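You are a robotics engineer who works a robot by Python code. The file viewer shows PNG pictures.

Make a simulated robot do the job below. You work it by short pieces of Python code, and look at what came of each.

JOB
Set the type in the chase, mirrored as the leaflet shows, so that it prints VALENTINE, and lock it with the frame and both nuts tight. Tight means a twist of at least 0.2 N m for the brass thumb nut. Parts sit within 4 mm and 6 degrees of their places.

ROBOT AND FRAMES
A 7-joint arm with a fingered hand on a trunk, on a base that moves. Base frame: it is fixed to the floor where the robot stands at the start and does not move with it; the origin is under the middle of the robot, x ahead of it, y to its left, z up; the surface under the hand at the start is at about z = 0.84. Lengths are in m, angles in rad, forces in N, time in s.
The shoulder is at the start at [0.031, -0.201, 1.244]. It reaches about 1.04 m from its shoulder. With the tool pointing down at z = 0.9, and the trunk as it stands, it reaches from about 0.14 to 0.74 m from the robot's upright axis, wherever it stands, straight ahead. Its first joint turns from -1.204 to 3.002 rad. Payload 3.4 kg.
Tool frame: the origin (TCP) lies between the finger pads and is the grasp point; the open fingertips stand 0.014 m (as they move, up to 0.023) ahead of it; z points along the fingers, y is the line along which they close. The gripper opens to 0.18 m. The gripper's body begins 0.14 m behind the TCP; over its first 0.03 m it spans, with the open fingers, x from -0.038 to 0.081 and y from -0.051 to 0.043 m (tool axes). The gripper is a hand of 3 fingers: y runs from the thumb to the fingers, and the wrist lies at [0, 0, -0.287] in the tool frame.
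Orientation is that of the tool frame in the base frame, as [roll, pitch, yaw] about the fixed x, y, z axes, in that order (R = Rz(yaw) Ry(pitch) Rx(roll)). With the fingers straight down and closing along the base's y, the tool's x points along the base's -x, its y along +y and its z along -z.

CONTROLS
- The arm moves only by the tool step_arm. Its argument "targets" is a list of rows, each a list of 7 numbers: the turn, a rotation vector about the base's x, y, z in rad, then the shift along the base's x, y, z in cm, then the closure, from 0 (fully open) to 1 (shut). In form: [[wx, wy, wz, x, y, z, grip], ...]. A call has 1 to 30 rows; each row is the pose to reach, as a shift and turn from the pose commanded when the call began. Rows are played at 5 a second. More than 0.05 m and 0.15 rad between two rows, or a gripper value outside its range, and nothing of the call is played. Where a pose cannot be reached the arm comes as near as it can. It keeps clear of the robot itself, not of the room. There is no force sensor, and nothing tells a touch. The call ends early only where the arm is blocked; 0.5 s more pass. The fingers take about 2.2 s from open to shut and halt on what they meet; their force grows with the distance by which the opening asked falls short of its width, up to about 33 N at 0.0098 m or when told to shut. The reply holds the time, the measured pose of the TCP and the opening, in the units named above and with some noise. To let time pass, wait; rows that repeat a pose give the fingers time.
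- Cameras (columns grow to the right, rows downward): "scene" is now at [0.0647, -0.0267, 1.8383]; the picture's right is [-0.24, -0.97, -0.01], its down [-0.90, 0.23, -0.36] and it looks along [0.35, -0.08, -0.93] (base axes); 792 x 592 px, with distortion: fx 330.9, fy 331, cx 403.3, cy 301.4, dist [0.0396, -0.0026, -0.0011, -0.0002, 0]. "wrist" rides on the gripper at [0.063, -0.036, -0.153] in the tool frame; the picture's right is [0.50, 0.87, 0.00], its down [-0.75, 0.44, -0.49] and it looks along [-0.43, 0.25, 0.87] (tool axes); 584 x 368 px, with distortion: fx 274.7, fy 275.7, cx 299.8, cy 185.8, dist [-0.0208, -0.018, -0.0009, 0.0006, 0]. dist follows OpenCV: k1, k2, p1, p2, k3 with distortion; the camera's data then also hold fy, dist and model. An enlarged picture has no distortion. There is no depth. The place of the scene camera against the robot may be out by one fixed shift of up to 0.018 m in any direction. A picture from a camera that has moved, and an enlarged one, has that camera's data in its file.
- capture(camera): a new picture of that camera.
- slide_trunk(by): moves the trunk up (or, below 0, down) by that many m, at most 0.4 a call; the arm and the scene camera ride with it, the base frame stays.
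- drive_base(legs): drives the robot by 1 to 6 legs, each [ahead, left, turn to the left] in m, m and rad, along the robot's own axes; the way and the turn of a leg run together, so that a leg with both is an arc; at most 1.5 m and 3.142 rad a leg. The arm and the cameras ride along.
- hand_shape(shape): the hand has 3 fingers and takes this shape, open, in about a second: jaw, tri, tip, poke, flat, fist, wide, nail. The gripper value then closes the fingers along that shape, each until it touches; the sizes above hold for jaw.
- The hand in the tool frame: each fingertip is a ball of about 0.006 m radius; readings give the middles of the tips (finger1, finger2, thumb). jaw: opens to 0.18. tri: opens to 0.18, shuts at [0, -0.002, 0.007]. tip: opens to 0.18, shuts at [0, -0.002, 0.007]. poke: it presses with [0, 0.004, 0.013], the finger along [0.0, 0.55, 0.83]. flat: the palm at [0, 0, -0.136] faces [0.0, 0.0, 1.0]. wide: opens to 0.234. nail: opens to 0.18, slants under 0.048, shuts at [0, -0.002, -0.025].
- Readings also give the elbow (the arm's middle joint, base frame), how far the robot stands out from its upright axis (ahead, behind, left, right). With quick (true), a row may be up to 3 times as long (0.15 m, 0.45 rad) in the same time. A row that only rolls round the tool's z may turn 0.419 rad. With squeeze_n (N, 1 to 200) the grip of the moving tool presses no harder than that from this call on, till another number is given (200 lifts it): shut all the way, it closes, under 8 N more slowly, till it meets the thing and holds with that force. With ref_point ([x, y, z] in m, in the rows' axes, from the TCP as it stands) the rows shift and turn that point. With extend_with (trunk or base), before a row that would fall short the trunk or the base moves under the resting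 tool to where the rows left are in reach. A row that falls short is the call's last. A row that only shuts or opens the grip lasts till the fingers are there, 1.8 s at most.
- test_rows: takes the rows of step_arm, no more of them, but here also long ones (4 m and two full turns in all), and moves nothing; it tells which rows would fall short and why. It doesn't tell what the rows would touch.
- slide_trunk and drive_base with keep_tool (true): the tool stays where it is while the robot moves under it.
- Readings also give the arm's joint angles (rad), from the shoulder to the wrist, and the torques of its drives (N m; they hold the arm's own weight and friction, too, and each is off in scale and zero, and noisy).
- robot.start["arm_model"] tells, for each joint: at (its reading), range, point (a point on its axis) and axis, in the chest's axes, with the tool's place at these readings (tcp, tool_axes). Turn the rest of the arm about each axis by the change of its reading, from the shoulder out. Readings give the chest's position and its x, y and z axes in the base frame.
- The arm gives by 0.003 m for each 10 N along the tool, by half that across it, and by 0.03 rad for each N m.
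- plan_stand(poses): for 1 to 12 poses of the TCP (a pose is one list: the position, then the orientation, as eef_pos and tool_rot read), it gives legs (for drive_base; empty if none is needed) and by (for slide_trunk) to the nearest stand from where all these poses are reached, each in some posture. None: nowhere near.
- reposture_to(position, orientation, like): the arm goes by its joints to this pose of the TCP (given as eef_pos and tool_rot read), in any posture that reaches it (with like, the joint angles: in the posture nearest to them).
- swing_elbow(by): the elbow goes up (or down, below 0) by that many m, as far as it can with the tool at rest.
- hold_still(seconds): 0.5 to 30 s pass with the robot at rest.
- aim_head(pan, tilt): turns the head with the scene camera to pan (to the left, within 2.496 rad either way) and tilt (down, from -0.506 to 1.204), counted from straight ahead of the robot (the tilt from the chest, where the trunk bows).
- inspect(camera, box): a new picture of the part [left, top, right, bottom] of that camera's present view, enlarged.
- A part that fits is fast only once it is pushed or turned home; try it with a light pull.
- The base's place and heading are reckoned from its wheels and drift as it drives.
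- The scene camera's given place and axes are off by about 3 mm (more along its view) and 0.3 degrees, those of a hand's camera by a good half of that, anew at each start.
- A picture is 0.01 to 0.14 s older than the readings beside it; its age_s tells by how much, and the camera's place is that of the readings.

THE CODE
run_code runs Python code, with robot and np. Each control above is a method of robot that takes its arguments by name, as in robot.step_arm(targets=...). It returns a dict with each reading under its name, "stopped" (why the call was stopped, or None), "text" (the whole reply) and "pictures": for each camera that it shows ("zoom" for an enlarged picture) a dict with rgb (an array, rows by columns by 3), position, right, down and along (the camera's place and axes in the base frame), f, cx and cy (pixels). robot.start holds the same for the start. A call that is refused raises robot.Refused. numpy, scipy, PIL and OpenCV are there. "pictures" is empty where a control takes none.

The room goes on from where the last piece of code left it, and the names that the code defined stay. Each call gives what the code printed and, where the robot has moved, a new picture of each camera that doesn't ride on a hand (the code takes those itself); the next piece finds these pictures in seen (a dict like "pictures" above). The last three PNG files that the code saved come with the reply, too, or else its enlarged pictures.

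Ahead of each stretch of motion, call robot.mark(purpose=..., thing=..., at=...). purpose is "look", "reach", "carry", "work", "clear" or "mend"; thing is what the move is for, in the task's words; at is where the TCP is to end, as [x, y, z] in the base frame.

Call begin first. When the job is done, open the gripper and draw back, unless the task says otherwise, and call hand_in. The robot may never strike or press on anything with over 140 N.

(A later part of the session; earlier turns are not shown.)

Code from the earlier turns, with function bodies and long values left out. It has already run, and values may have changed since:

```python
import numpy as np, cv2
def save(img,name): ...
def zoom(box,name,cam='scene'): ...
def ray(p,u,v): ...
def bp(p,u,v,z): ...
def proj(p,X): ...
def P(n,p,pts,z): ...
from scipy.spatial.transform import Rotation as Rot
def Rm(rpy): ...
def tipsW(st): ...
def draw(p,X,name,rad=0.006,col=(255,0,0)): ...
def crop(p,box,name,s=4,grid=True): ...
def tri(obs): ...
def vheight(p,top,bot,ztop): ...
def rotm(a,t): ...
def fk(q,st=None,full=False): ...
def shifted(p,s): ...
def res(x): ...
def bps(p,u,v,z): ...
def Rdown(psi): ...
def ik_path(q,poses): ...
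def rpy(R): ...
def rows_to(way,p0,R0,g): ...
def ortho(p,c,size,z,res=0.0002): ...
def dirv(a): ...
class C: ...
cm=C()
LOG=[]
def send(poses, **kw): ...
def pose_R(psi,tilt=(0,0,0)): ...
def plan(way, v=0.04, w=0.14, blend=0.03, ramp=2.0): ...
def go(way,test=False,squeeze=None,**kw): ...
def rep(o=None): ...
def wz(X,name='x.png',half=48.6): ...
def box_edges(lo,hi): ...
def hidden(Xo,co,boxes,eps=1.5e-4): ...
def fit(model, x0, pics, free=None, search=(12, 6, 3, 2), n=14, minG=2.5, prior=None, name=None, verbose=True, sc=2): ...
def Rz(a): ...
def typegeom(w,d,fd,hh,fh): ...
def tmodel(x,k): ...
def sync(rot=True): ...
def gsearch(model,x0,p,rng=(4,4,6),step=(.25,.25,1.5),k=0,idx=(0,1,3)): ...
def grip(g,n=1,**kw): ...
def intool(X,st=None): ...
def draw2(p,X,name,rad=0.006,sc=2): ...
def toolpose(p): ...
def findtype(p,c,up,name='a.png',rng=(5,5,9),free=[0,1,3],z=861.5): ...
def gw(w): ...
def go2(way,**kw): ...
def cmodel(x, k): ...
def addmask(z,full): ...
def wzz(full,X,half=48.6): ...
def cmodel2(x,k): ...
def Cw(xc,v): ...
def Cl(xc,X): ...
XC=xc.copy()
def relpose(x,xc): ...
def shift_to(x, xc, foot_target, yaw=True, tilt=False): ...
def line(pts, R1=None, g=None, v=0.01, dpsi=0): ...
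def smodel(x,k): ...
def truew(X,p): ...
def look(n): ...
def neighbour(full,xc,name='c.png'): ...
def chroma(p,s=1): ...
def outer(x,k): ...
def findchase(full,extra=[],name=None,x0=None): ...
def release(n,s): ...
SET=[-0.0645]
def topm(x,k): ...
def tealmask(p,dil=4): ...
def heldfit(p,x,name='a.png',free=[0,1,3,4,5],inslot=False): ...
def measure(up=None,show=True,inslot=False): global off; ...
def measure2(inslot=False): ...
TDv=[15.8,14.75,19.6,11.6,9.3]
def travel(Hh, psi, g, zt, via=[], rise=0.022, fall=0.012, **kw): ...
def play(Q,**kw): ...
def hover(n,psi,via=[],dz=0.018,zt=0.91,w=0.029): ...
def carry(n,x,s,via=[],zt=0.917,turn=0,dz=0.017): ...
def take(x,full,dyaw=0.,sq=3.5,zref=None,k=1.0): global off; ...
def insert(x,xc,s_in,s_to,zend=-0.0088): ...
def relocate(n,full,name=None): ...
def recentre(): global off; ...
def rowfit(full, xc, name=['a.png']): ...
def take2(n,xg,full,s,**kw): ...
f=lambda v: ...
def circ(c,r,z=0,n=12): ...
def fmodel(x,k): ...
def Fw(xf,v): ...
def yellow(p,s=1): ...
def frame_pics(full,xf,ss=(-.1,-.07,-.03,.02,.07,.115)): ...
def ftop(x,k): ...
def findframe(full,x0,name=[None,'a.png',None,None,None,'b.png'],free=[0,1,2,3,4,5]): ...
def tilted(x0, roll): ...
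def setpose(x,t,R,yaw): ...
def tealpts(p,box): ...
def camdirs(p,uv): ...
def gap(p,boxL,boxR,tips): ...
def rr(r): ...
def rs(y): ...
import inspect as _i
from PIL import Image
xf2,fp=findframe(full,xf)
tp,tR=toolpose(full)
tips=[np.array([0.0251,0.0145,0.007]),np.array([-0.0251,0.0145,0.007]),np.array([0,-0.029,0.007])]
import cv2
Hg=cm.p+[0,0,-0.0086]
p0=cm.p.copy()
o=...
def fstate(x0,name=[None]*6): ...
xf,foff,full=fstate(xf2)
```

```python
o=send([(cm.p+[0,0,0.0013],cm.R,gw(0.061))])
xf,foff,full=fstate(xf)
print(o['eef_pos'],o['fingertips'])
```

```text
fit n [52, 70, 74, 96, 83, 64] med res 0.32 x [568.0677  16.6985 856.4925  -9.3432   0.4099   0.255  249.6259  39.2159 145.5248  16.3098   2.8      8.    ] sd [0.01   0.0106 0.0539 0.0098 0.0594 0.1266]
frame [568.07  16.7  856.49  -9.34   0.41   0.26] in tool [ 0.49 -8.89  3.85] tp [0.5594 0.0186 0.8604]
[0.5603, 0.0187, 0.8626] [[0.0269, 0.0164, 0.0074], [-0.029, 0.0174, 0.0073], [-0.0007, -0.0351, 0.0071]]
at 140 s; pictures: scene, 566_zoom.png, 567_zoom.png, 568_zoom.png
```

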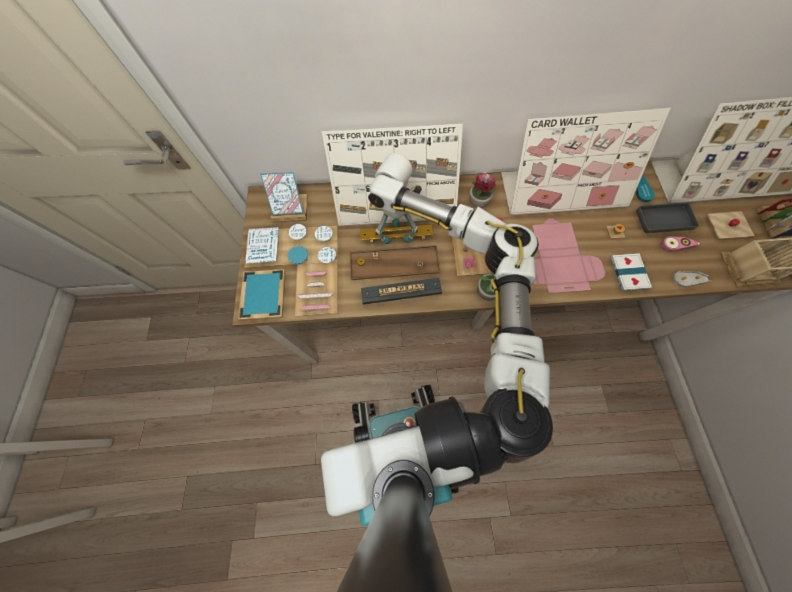

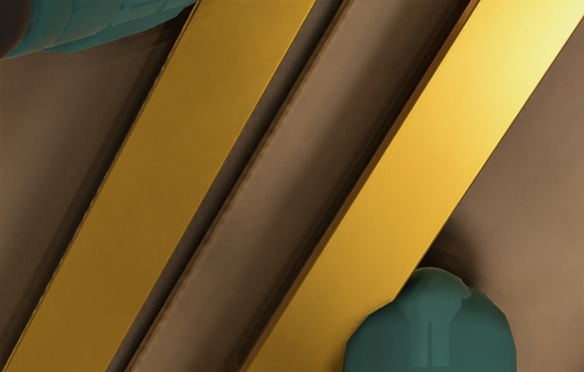

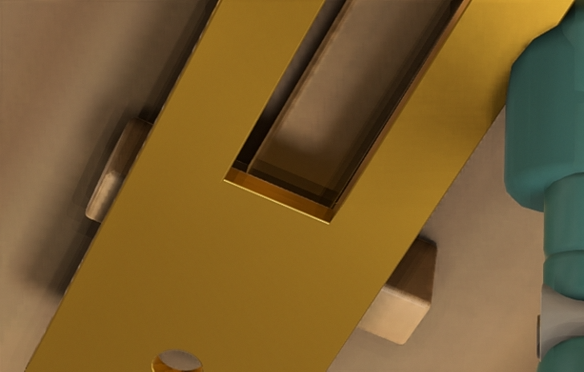

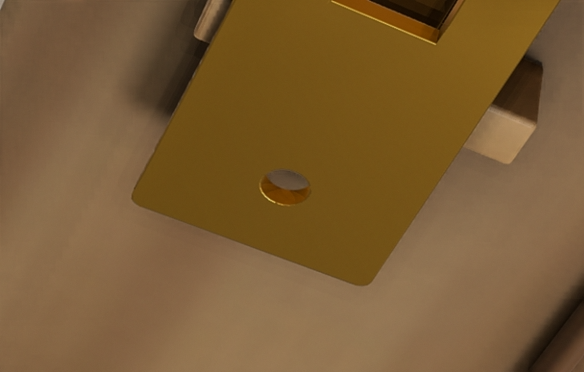

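```python
print(o['width'])
o=send([(cm.p,cm.R,gw(0.046))]*2,squeeze_n=5)
xf,foff,full=fstate(xf)
print(o['eef_pos'],o['width'],o['fingertips'])
save(np.array(Image.fromarray(full['rgb']).resize((1168,736),Image.LANCZOS)),'w.png')
```

```text
0.0574
fit n [51, 69, 72, 93, 85, 63] med res 0.32 x [568.5777  16.5434 856.5543  -9.4275   0.404    0.2983 249.6259  39.2159 145.5248  16.3098   2.8      8.    ] sd [0.013  0.0112 0.065  0.0131 0.0692 0.1327]
frame [568.58  16.54 856.55  -9.43   0.4    0.3 ] in tool [ 0.41 -9.48  3.67] tp [0.5593 0.0185 0.8603]
[0.5602, 0.0187, 0.8625] 0.0494 [[0.0202, 0.0145, 0.0056], [-0.0223, 0.0153, 0.0058], [-0.0001, -0.0338, 0.0075]]
at 141 s; pictures: scene, w.png
```

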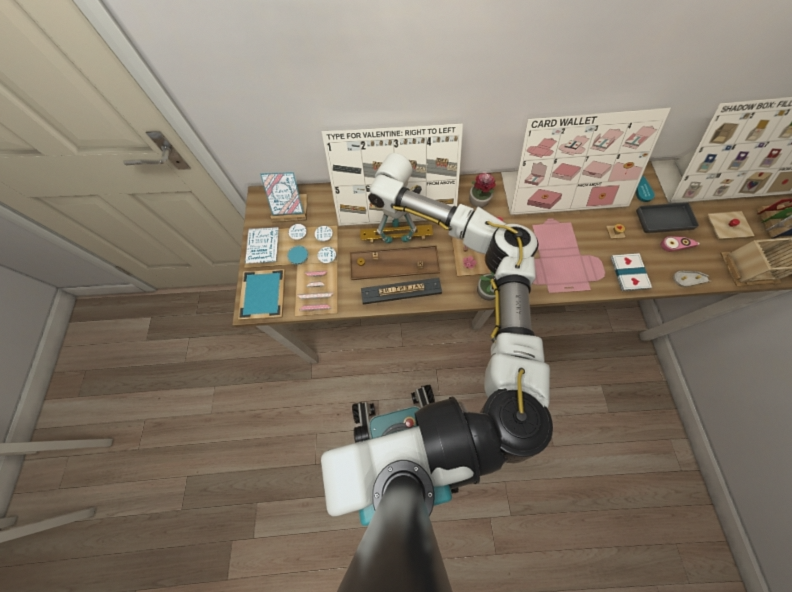

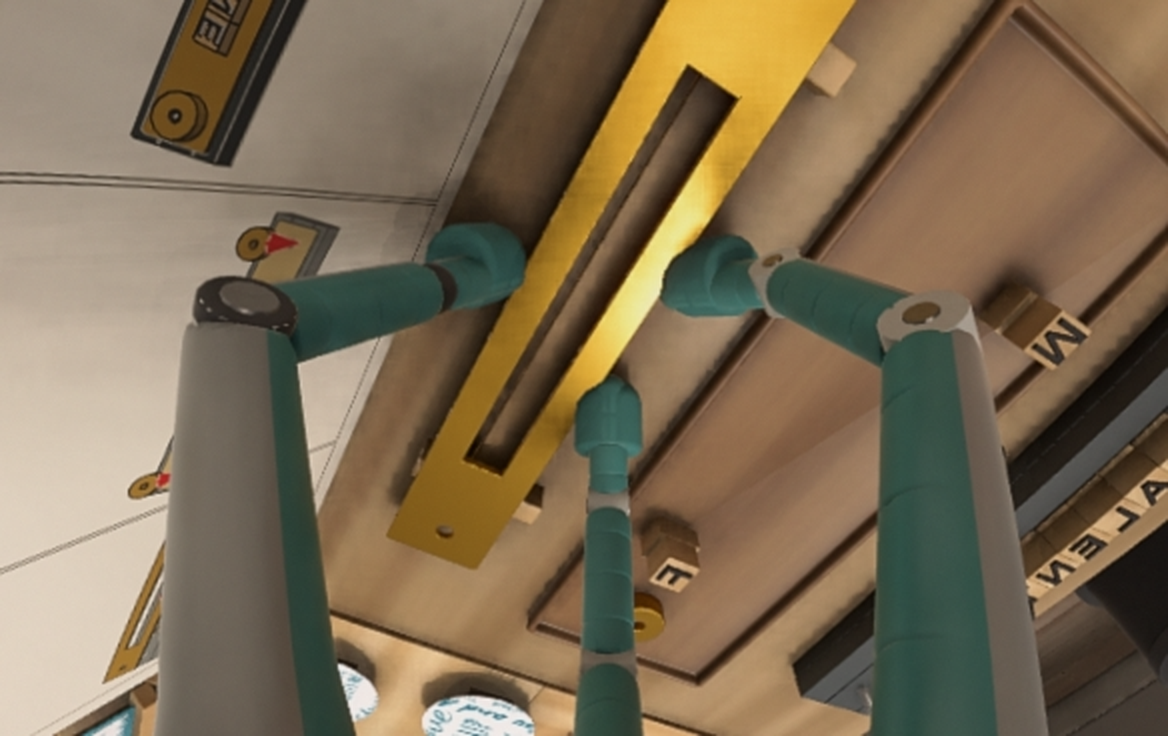

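```python
robot.mark(purpose='carry',thing='frame',at=[0.345,0.053,0.87])
p0=cm.p.copy()
o=send([(p0+[0,0,d],cm.R,cm.g) for d in (0.001,0.003,0.005,0.006)])
x0=xf.copy();x0[2]+=5
xf,foff,full=fstate(x0)
print(o['eef_pos'],o['width'],o['fingertips'])
save(np.array(Image.fromarray(full['rgb']).resize((1168,736),Image.LANCZOS)),'w.png')
```

```text
fit n [51, 70, 70, 91, 88, 61] med res 0.27 x [568.0634  17.7484 860.1379  -9.4219   0.6881   0.9877 249.6259  39.2159 145.5248  16.3098   2.8      8.    ] sd [0.0086 0.01   0.0474 0.0084 0.0553 0.1336]
frame [568.06  17.75 860.14  -9.42   0.69   0.99] in tool [  0.38 -10.01   4.28] tp [0.5583 0.0197 0.8645]
[0.5599, 0.0197, 0.8655] 0.05 [[0.0216, 0.0142, 0.0066], [-0.0226, 0.0136, 0.0054], [-0.0001, -0.0351, 0.007]]
at 142 s; pictures: scene, w.png
```

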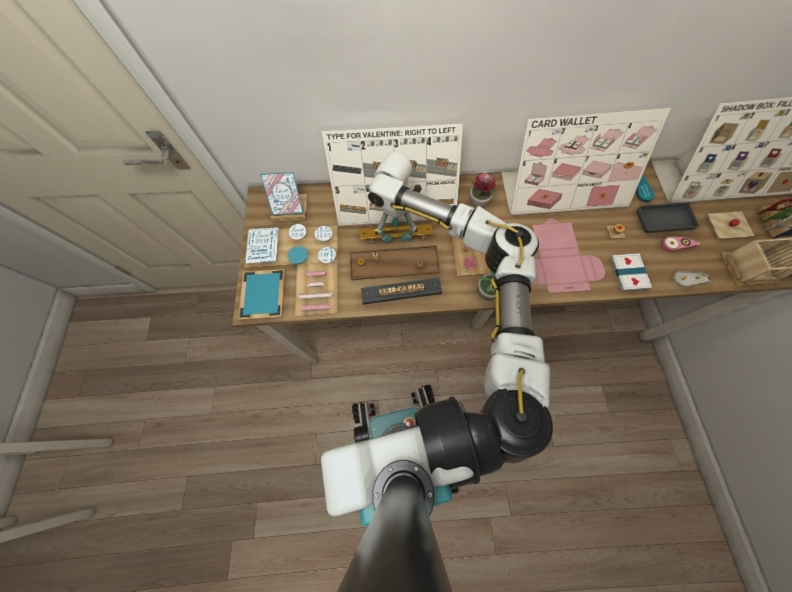

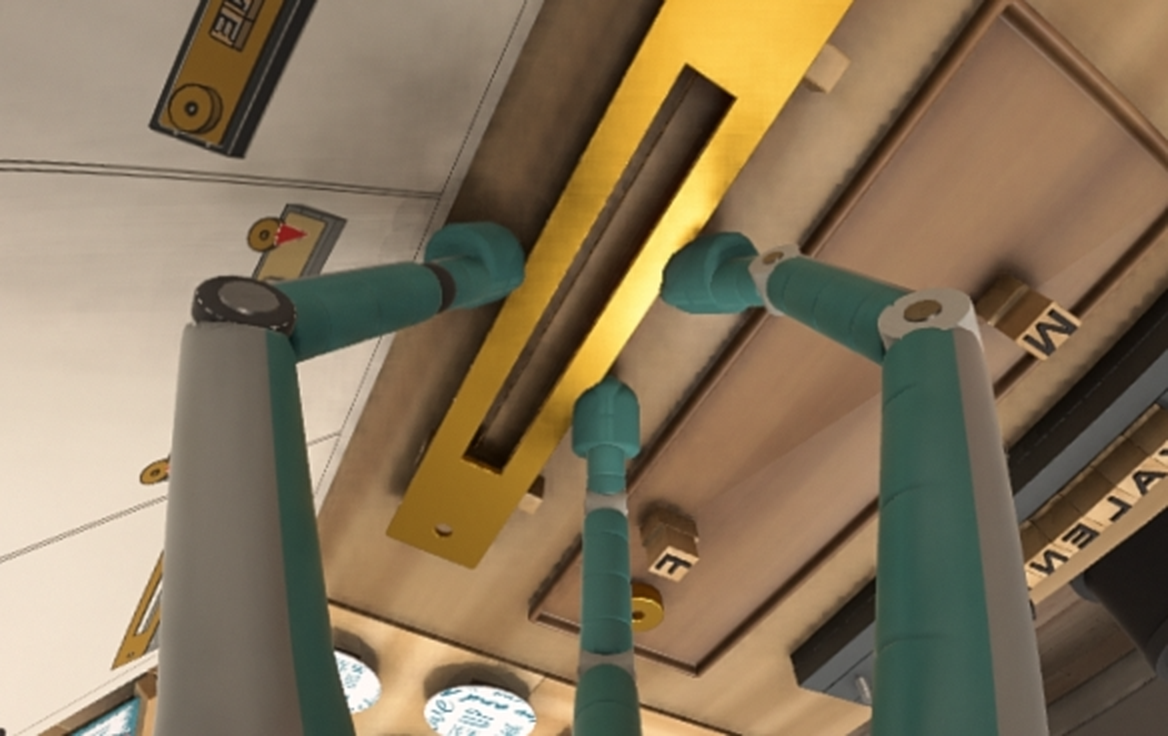

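```python
o=robot.hold_still(seconds=1.5)
xf,foff,full=fstate(xf)
print(o['time_s'],o['eef_pos'],o['width'],o['fingertips'])
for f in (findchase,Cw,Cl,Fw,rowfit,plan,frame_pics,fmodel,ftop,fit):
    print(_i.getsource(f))
print(XC)
```

```text
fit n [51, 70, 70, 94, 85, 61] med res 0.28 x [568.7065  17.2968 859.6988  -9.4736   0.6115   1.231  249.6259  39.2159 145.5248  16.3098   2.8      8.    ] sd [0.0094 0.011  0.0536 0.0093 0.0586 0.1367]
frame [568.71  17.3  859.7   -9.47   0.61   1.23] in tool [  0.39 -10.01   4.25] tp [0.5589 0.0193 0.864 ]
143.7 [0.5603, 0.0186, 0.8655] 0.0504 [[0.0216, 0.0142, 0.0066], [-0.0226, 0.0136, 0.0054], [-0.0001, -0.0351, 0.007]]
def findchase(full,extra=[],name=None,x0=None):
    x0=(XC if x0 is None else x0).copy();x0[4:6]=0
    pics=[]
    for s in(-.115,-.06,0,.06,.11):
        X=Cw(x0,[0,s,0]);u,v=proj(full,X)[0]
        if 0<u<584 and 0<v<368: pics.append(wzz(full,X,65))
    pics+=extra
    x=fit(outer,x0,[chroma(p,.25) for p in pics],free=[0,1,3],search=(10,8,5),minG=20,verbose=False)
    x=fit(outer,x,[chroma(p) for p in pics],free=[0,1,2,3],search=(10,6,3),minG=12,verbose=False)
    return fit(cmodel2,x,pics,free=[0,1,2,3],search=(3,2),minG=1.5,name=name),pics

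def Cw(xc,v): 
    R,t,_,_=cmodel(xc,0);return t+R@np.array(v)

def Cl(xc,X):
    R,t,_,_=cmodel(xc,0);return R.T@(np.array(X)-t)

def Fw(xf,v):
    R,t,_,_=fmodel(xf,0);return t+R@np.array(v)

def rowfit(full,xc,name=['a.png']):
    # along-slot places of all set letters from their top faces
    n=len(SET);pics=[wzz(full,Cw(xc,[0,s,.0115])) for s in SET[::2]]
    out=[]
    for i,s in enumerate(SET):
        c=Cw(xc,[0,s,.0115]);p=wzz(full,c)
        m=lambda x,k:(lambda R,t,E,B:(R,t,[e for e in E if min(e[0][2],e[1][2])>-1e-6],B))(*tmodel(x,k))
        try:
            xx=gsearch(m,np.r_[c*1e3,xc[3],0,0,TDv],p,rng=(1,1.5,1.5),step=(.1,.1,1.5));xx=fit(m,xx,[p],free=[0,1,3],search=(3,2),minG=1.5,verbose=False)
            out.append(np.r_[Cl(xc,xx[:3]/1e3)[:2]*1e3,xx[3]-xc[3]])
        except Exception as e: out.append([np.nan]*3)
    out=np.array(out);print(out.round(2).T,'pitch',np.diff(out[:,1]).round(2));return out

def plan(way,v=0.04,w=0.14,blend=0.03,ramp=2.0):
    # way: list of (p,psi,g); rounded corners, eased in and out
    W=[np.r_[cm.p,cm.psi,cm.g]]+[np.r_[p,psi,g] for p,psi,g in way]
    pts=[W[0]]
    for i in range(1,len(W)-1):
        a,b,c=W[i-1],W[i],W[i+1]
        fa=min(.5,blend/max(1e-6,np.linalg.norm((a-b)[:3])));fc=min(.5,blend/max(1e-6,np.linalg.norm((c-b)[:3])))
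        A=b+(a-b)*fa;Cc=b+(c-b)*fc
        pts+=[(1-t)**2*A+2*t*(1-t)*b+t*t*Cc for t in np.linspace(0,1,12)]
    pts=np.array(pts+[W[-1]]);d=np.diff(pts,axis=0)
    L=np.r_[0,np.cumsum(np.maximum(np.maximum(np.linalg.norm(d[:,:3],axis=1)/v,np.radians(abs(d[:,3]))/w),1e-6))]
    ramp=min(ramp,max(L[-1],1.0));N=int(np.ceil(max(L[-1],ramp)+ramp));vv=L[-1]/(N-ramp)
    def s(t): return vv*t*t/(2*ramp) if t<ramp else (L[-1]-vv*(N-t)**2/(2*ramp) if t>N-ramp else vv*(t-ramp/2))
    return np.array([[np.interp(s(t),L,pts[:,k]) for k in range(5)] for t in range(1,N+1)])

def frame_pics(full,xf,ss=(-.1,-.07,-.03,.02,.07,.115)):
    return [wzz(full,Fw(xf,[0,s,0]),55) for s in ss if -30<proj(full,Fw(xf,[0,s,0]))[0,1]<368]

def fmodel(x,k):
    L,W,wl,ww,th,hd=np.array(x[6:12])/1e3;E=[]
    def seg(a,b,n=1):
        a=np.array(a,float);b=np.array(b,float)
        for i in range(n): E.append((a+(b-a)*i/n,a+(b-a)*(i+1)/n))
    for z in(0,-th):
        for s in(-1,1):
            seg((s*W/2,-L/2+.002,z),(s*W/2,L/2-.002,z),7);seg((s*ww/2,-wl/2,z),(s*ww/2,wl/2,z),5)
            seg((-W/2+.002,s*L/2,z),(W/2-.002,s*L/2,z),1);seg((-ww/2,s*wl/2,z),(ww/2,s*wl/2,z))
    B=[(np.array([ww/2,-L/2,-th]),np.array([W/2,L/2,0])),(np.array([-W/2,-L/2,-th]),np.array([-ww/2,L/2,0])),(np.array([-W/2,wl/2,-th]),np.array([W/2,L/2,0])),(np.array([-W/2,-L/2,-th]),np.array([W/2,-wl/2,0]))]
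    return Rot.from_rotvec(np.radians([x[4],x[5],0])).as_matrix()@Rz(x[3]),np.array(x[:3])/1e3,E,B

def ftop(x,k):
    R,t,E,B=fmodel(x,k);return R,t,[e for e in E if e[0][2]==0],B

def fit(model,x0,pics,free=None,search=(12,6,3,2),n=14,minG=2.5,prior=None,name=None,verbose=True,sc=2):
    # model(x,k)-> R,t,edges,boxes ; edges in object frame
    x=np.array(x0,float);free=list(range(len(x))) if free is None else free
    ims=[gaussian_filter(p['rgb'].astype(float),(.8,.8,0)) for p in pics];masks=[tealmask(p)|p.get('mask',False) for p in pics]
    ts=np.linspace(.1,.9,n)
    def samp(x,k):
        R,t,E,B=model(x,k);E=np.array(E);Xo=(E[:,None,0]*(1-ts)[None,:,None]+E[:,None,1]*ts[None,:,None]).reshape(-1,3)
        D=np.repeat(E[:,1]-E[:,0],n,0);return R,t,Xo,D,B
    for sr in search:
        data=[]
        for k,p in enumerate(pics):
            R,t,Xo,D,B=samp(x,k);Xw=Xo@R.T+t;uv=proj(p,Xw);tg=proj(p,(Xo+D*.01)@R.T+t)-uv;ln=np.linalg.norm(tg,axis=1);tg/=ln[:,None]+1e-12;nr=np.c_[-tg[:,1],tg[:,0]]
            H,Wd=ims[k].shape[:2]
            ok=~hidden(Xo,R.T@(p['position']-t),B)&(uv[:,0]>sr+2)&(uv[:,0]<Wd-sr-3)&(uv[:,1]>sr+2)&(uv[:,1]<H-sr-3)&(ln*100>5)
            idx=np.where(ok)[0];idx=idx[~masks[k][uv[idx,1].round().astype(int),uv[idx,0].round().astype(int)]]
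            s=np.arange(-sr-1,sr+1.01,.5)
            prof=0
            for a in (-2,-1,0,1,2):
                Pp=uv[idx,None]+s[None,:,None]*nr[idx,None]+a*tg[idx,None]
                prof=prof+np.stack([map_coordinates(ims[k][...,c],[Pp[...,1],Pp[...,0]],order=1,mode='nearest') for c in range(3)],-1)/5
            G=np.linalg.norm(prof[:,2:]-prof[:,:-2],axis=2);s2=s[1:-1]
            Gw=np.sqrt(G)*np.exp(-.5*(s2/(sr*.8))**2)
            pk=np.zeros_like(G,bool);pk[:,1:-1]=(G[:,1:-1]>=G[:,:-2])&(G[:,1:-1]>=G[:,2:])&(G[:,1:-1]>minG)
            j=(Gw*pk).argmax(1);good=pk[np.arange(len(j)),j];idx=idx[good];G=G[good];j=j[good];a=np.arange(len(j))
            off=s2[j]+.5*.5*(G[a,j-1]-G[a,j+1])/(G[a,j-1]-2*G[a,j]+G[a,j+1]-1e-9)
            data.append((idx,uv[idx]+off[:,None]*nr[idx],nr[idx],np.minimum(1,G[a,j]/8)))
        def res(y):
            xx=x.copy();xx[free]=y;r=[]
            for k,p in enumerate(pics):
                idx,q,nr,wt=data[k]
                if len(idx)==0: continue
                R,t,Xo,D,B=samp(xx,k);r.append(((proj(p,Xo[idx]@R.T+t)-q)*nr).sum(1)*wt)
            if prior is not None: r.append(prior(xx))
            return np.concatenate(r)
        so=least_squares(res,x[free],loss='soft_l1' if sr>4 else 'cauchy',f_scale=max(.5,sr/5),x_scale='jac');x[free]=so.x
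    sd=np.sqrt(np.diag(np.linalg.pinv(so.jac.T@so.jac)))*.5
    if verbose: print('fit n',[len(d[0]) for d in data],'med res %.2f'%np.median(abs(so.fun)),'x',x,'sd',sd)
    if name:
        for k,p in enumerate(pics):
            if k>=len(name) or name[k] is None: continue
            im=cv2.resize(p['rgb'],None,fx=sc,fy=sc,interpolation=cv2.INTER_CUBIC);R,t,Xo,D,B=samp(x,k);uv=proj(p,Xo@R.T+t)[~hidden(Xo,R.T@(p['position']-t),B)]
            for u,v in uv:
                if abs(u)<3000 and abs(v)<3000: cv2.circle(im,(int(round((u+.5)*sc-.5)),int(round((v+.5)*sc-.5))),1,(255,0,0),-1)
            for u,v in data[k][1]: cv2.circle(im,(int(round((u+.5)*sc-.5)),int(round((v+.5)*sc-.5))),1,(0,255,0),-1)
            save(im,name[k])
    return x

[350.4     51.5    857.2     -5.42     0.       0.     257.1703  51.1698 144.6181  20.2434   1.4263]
at 144 s; pictures: scene, 593_zoom.png, 594_zoom.png, 595_zoom.png
```

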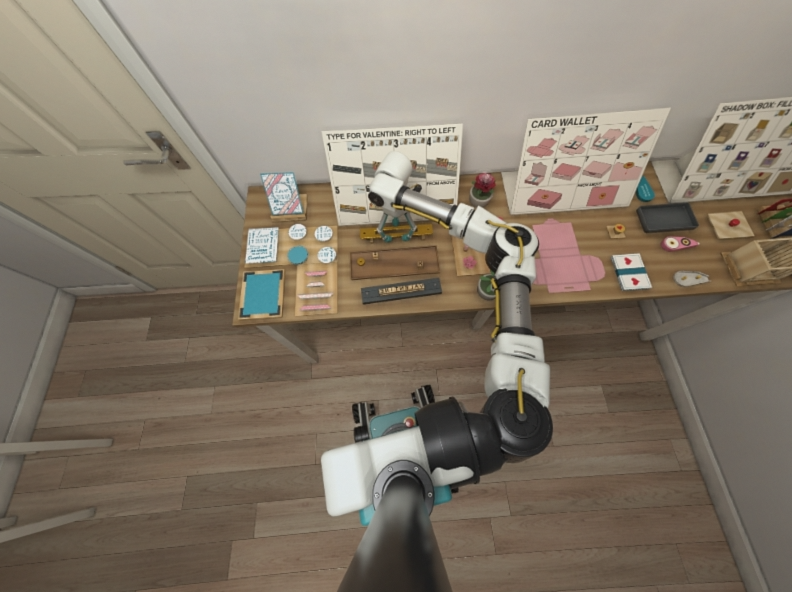

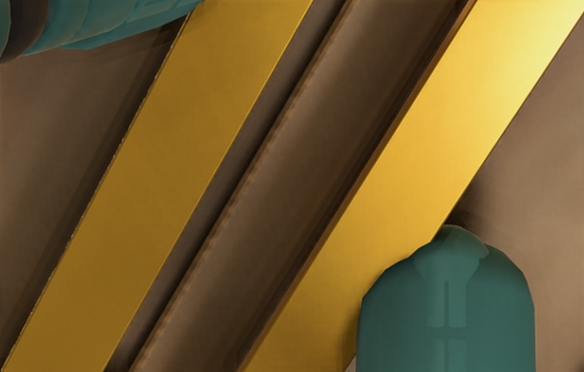

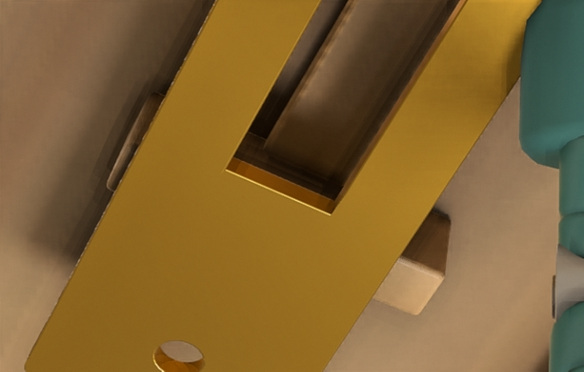

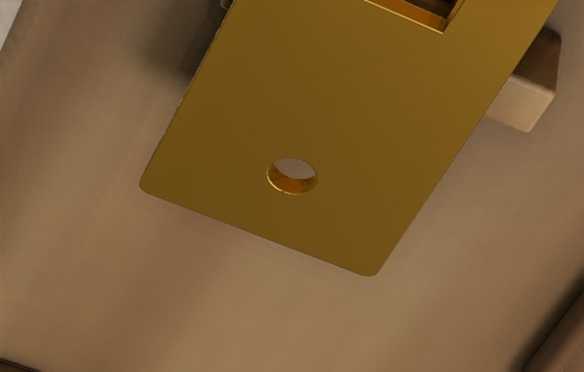

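```python
Hh=np.array([0.3415,0.0539,0.8860])
robot.mark(purpose='carry',thing='frame',at=[0.3415,0.0539,0.868])
Q=go([(np.r_[cm.p[:2],0.900],cm.psi,cm.g),(np.r_[Hh[:2],0.900],264.83,cm.g),(Hh,264.83,cm.g)],test=True,v=0.02,blend=0.02,ramp=4)
Qp=plan([(np.r_[cm.p[:2],0.900],cm.psi,cm.g),(np.r_[Hh[:2],0.900],264.83,cm.g),(Hh,264.83,cm.g)],v=0.02,blend=0.02,ramp=4)
print(Qp[:,:3].round(4))
FT=dict(off=foff.copy(),R=toolpose(full)[1].T@fmodel(xf,0)[0])
def fpred(full):
    tp,tR=toolpose(full);x=xf.copy();x[:3]=(tp+tR@FT['off']/1e3)*1e3
    R=tR@FT['R'];yaw=np.degrees(np.arctan2(R[1,0],R[0,0]));rv=np.degrees(Rot.from_matrix(R@Rz(yaw).T).as_rotvec())
    x[3]=yaw;x[4:6]=rv[:2];return x
if Q:
    o=play(Qp)
    full=robot.capture(camera='wrist')['pictures']['wrist']
    print(o['eef_pos'],o['width'],o['fingertips'],fpred(full)[:6])
    save(np.array(Image.fromarray(full['rgb']).resize((1168,736),Image.LANCZOS)),'w.png')
```

```text
17 rows: every row is in reach
fingertips at the last pose, as now bent (base frame): [[0.325, 0.033, 0.88], [0.33, 0.077, 0.88], [0.376, 0.05, 0.879]]
[[0.5594 0.02   0.8706]
 [0.5594 0.02   0.8779]
 [0.5584 0.0201 0.8901]
 [0.5454 0.0222 0.8996]
 [0.526  0.0252 0.9   ]
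 [0.5065 0.0282 0.9   ]
 [0.4871 0.0312 0.9   ]
 [0.4677 0.0343 0.9   ]
 [0.4483 0.0373 0.9   ]
 [0.4288 0.0403 0.9   ]
 [0.4094 0.0433 0.9   ]
 [0.39   0.0464 0.9   ]
 [0.3706 0.0494 0.9   ]
 [0.3536 0.052  0.8996]
 [0.3424 0.0538 0.8956]
 [0.3415 0.0539 0.8885]
 [0.3415 0.0539 0.886 ]]
[0.3416, 0.0525, 0.8863] 0.0504 [[0.0216, 0.0142, 0.0066], [-0.0226, 0.0136, 0.0054], [-0.0001, -0.0351, 0.007]] [350.7259  50.6898 880.2824  -5.4051   0.3393   1.2454]
at 148 s; pictures: scene, w.png
```

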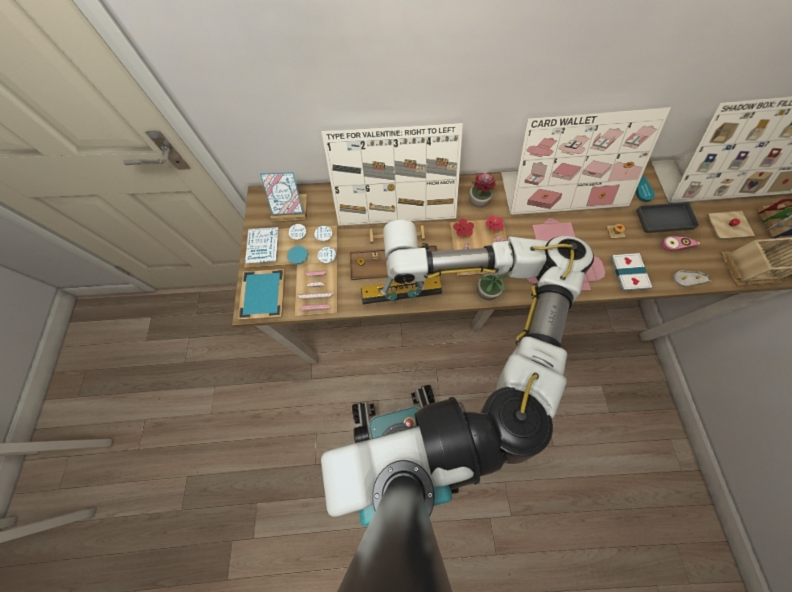

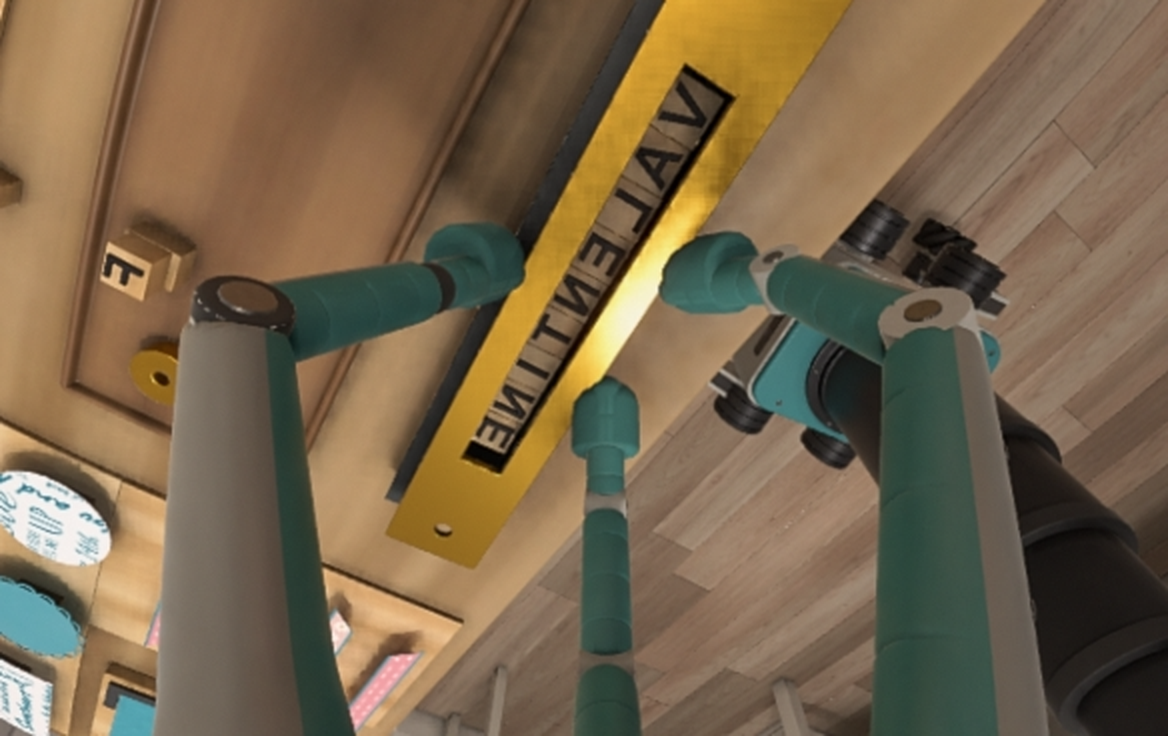

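```python
print(SET)
xf=fpred(full)
fp=[wzz(full,Fw(xf,[0,s,0]),50) for s in (-.08,-.06,-.03,0.0,.035,.07,.11)]
xfa=fit(ftop,xf,fp,free=[0,1,2,3,4,5],search=(3,2),minG=2,name=['a.png',None,None,None,None,'b.png'])
print(xf[:6],xfa[:6])
save(fp[3]['rgb'],'c.png')
```

```text
[-0.0643, -0.0484, -0.0326, -0.0167, -0.0008, 0.0151, 0.031, 0.047, 0.06284746383410633]
fit n [41, 64, 57, 67, 90, 89, 53] med res 0.22 x [350.8137  50.7437 879.9549  -5.4266   0.4537   3.3835 249.6259  39.2159 145.5248  16.3098   2.8      8.    ] sd [0.011  0.0106 0.0643 0.0087 0.0505 0.1817]
[350.7259  50.6898 880.2824  -5.4051   0.3393   1.2454] [350.8137  50.7437 879.9549  -5.4266   0.4537   3.3835]
at 148 s; pictures: a.png, b.png, c.png
```

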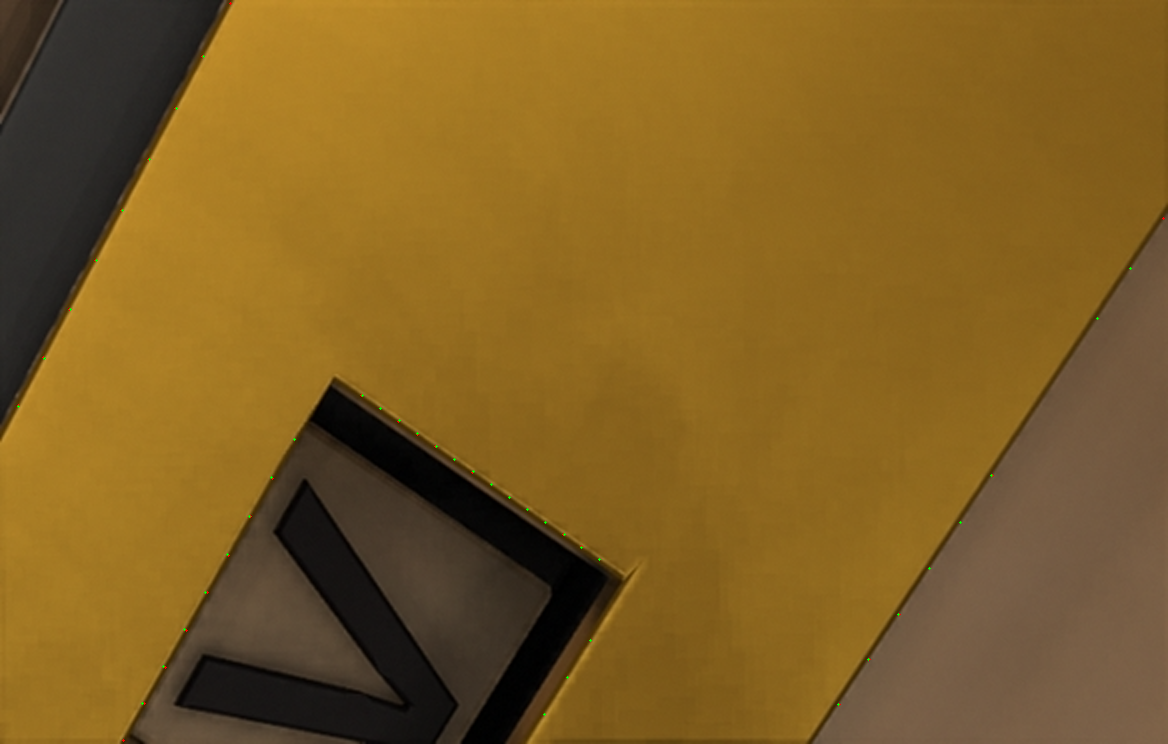

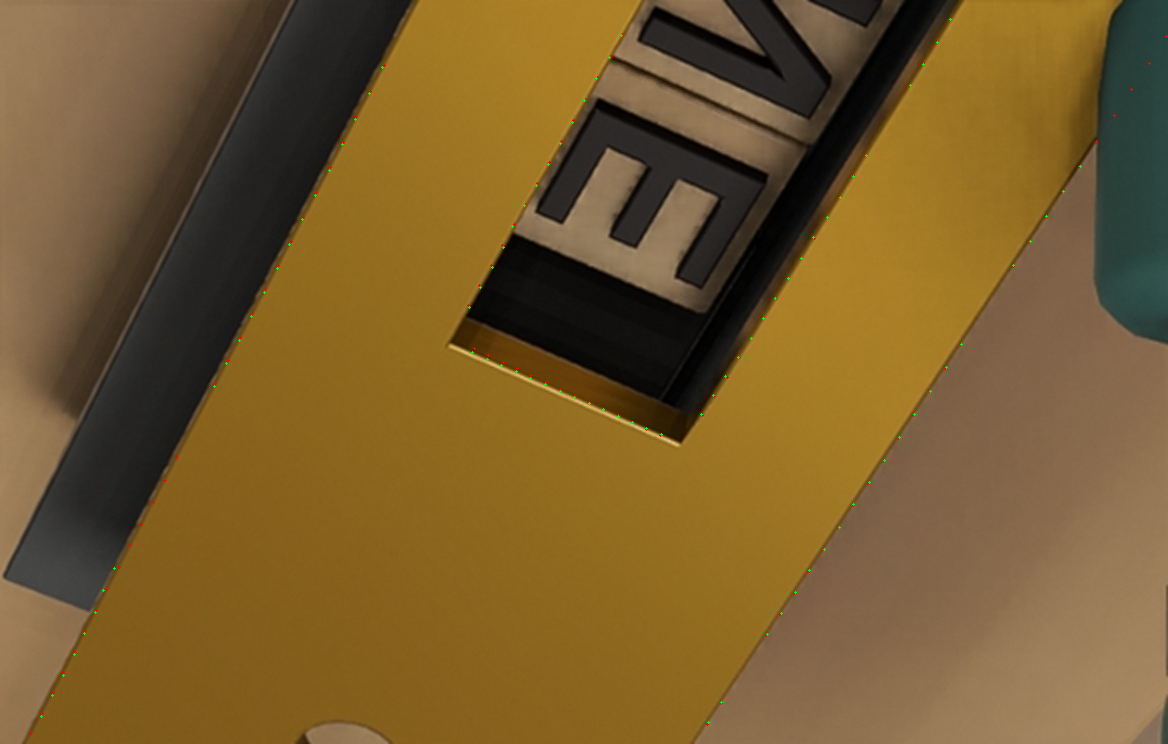

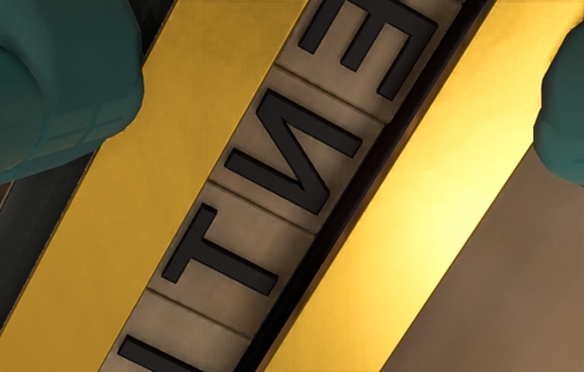

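```python
def framemask(p,xf,grow=4):
    H,W=p['rgb'].shape[:2];m=np.zeros((H,W),np.uint8);R,t,E,B=fmodel(xf,0)
    for lo,hi in B:
        for y0,y1 in zip(np.linspace(lo[1],hi[1],7)[:-1],np.linspace(lo[1],hi[1],7)[1:]):
            C=np.array([[a,b,c] for a in(lo[0],hi[0]) for b in(y0,y1) for c in(lo[2],hi[2])])@R.T+t
            if ((C-p['position'])@p['along']).min()<.02: continue
            uv=proj(p,C)
            if abs(uv).max()>2e4: continue
            cv2.fillConvexPoly(m,cv2.convexHull(uv.round().astype(np.int32)),1)
    return cv2.dilate(m,np.ones((2*grow+1,2*grow+1),np.uint8))>0
def rowmodel(x,k):
    R,t,_,_=cmodel(x,k);E=[];hw=.007375;zt=.0115;L,W=x[6]/1e3,x[7]/1e3
    for s in SET:
        for sg in(-1,1): E.append((np.array([sg*hw,s-.0075,zt]),np.array([sg*hw,s+.0075,zt])))
    for y in [SET[0]-.0079]+[(a+b)/2 for a,b in zip(SET[:-1],SET[1:])]+[SET[-1]+.0079]:
        E.append((np.array([-hw,y,zt]),np.array([hw,y,zt])))
    ys=np.linspace(-L/2,L/2,9)
    for a,b in zip(ys[:-1],ys[1:]):
        for sg in(-1,1): E.append((np.array([sg*W/2,a,0]),np.array([sg*W/2,b,0])))
    for sg in(-1,1):
        E.append((np.array([W/2-.008,sg*L/2,0]),np.array([W/2,sg*L/2,0])));E.append((np.array([-W/2,sg*L/2,0]),np.array([W/2-.008,sg*L/2,0])))
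    return R,t,E,[]
def relfit(full,xfa,fp,x0,name=['a.png',None,None,None,None,'b.png'],free=[0,1,2,3]):
    pp=[dict(p,mask=framemask(p,xfa)|p.get('mask',False)) for p in fp]
    x=fit(rowmodel,x0,pp,free=[0,1,3],search=(12,8,5),minG=3,verbose=False)
    x=fit(rowmodel,x,pp,free=free,search=(5,3,2),minG=2,name=name)
    print('frame centre in chase',(Cl(x,xfa[:3]/1e3)*1e3).round(2),'yaw diff',round(xfa[3]-x[3],3),'holes',[(Cl(x,Fw(xfa,[0,s,-.0028]))*1e3).round(2) for s in(-.11,.11)])
    return x
xc=relfit(full,xfa,fp,XC)
```

```text
fit n [23, 65, 71, 82, 130, 91, 20] med res 0.30 x [350.7364  51.5625 857.2894  -5.6139   0.       0.     257.1703  51.1698 144.6181  20.2434   1.4263] sd [0.0079 0.0072 0.0202 0.007 ]
frame centre in chase [ 0.16 -0.81 22.67] yaw diff 0.187 holes [array([   0.34, -110.8 ,   19.62]), array([ -0.36, 109.2 ,  20.12])]
at 148 s; pictures: a.png, b.png
```

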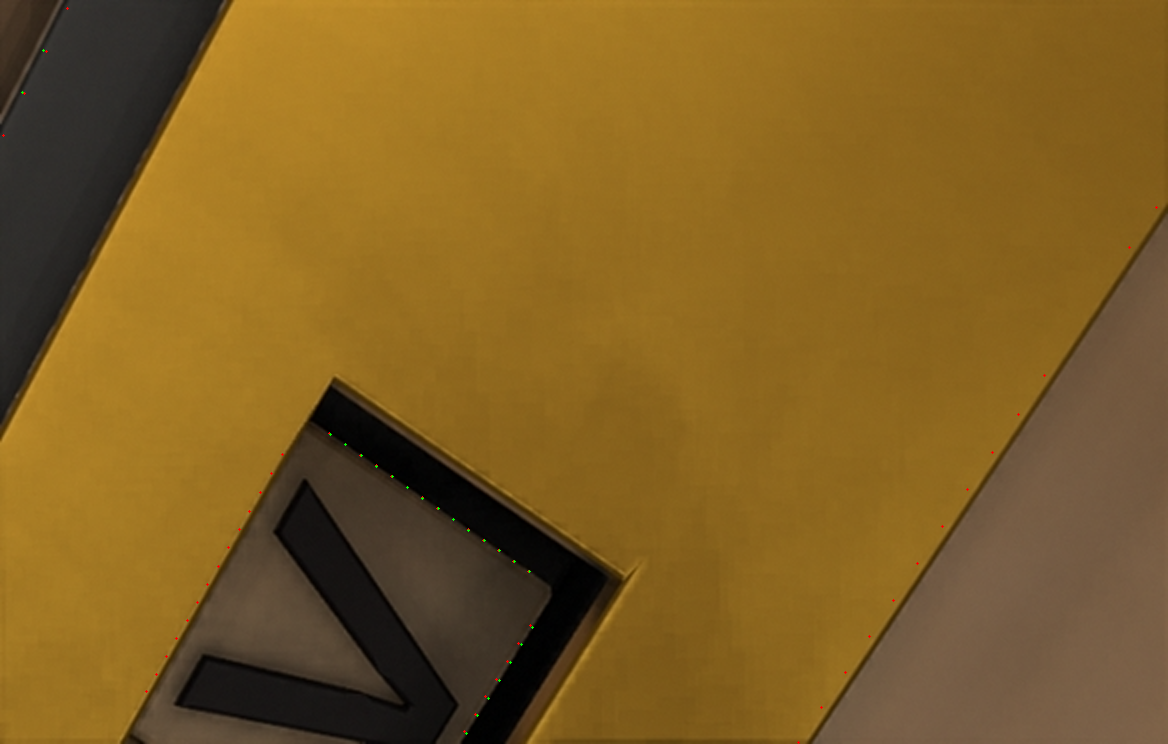

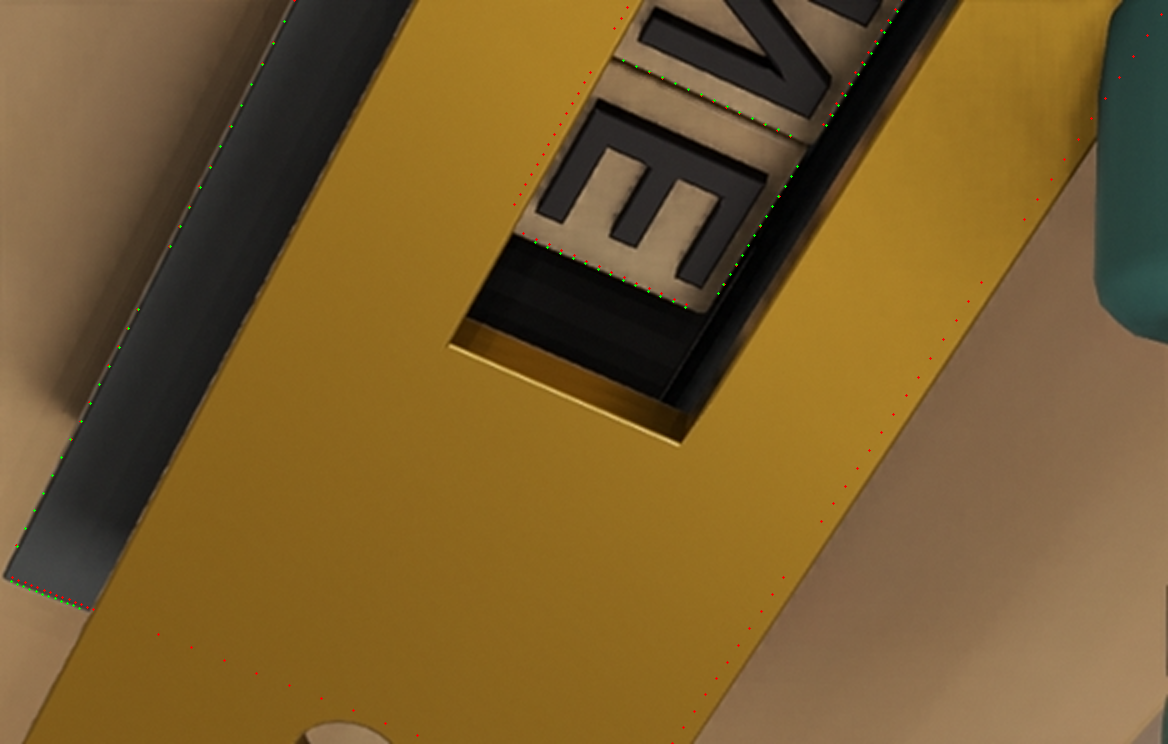

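```python
def framestep(dl,dyaw,dz,fr=(.25,.65,.92,1)):
    # dl: wanted shift of the frame centre in chase axes (mm)
    d=Rz(xc[3])@np.array([dl[0],dl[1],0])/1e3
    off=cm.R@FT['off']/1e3;off[2]=0
    d=d-(Rz(dyaw)@off-off)
    p0,ps=cm.p.copy(),cm.psi
    Q=np.array([np.r_[p0+d*min(1,f*1.6)+[0,0,dz*f/1e3],ps+dyaw*min(1,f*1.6),cm.g] for f in fr])
    return play(Q)
def measure(x0):
    full=robot.capture(camera='wrist')['pictures']['wrist']
    xp=fpred(full)
    fp=[wzz(full,Fw(xp,[0,s,0]),50) for s in (-.08,-.06,-.03,0.0,.035,.07,.11)]
    xa=fit(ftop,xp,fp,free=[0,1,2,3,4,5],search=(4,3,2),minG=2)
    print('pred',xp[:6])
    x=relfit(full,xa,fp,x0)
    return full,xa,x,fp
o=framestep((-0.16,0.55),-0.19,-6.5)
full,xfa,xc,fp=measure(xc)
print(o['eef_pos'],o['fingertips'])
```

```text
fit n [42, 64, 57, 70, 89, 79, 50] med res 0.38 x [349.9216  51.9872 873.0148  -5.3914   0.2707   0.9076 249.6259  39.2159 145.5248  16.3098   2.8      8.    ] sd [0.0112 0.0089 0.0506 0.0087 0.0354 0.1115]
pred [349.788   51.9202 873.1361  -5.3985   0.4593   1.2937]
fit n [35, 66, 81, 81, 117, 88, 11] med res 0.29 x [350.1898  51.9252 856.6772  -5.6024   0.       0.     257.1703  51.1698 144.6181  20.2434   1.4263] sd [0.007  0.0083 0.0206 0.0058]
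frame centre in chase [-0.27  0.04 16.34] yaw diff 0.211 holes [array([   0.08, -109.95,   13.18]), array([ -0.72, 110.04,  13.89])]
[0.3421, 0.0536, 0.8796] [[0.0216, 0.0142, 0.0066], [-0.0226, 0.0136, 0.0054], [-0.0001, -0.0351, 0.007]]
at 149 s; pictures: scene, a.png, b.png
```

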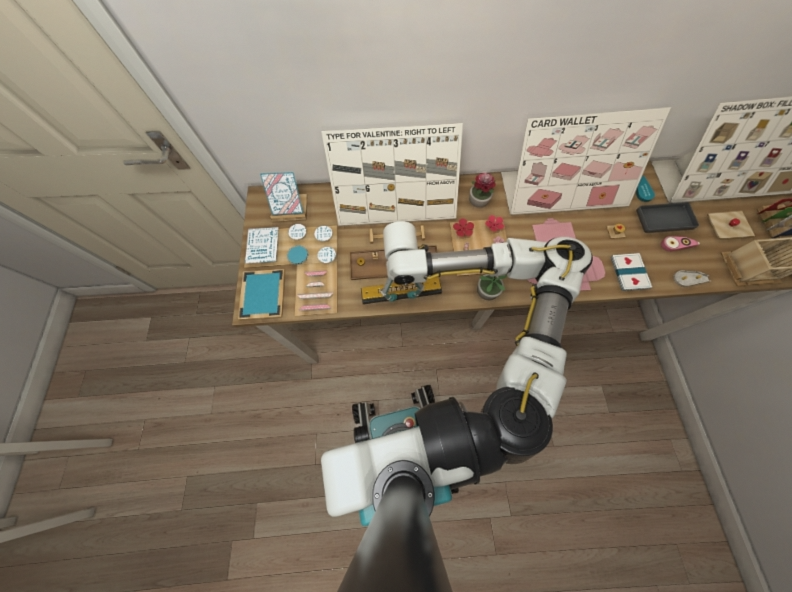

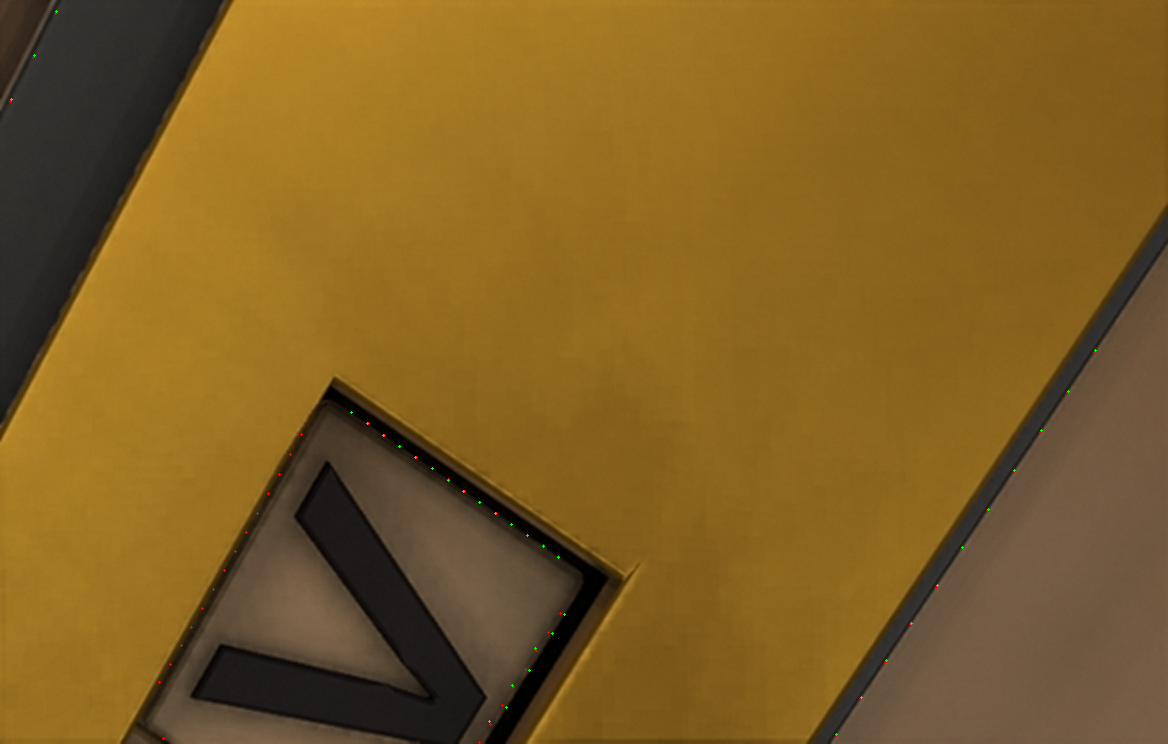

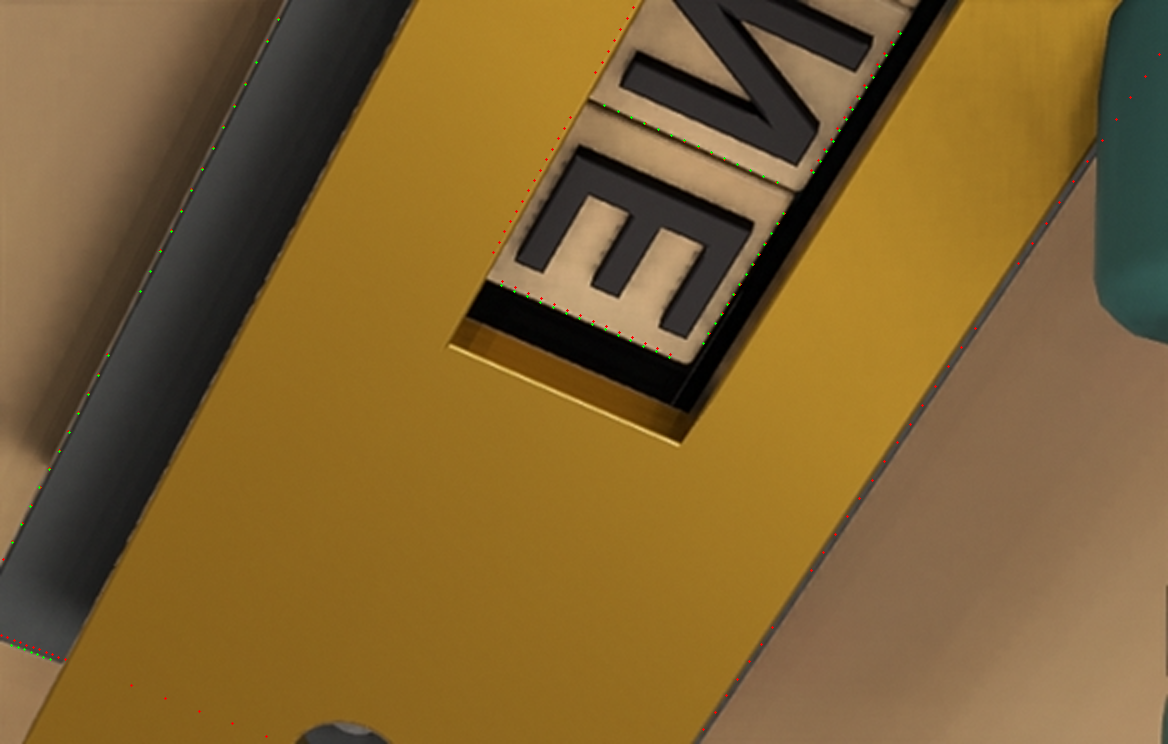

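```python
o=framestep((0.25,-0.3),-0.22,-4.2,fr=(.1,.35,.7,1))
full,xfa,xc,fp=measure(xc)
print(o['eef_pos'],o['fingertips'])
save(fp[-1]['rgb'],'c.png')
```

```text
fit n [42, 65, 57, 70, 89, 76, 49] med res 0.33 x [351.7499  51.6597 869.0836  -5.345    0.2529   0.9754 249.6259  39.2159 145.5248  16.3098   2.8      8.    ] sd [0.0114 0.0096 0.0522 0.0095 0.0363 0.1091]
pred [351.6259  51.5756 869.2999  -5.3572   0.412    1.3354]
fit n [25, 45, 51, 73, 72, 73, 29] med res 0.53 x [350.9614  51.9222 857.0039  -6.1542   0.       0.     257.1703  51.1698 144.6181  20.2434   1.4263] sd [0.0125 0.0117 0.0281 0.0099]
frame centre in chase [ 0.81 -0.18 12.08] yaw diff 0.809 holes [array([   2.31, -110.16,    8.97]), array([ -0.79, 109.82,   9.59])]
[0.3415, 0.0532, 0.876] [[0.0216, 0.0142, 0.0066], [-0.0226, 0.0136, 0.0054], [-0.0001, -0.0351, 0.007]]
at 150 s; pictures: scene, a.png, b.png, c.png
```

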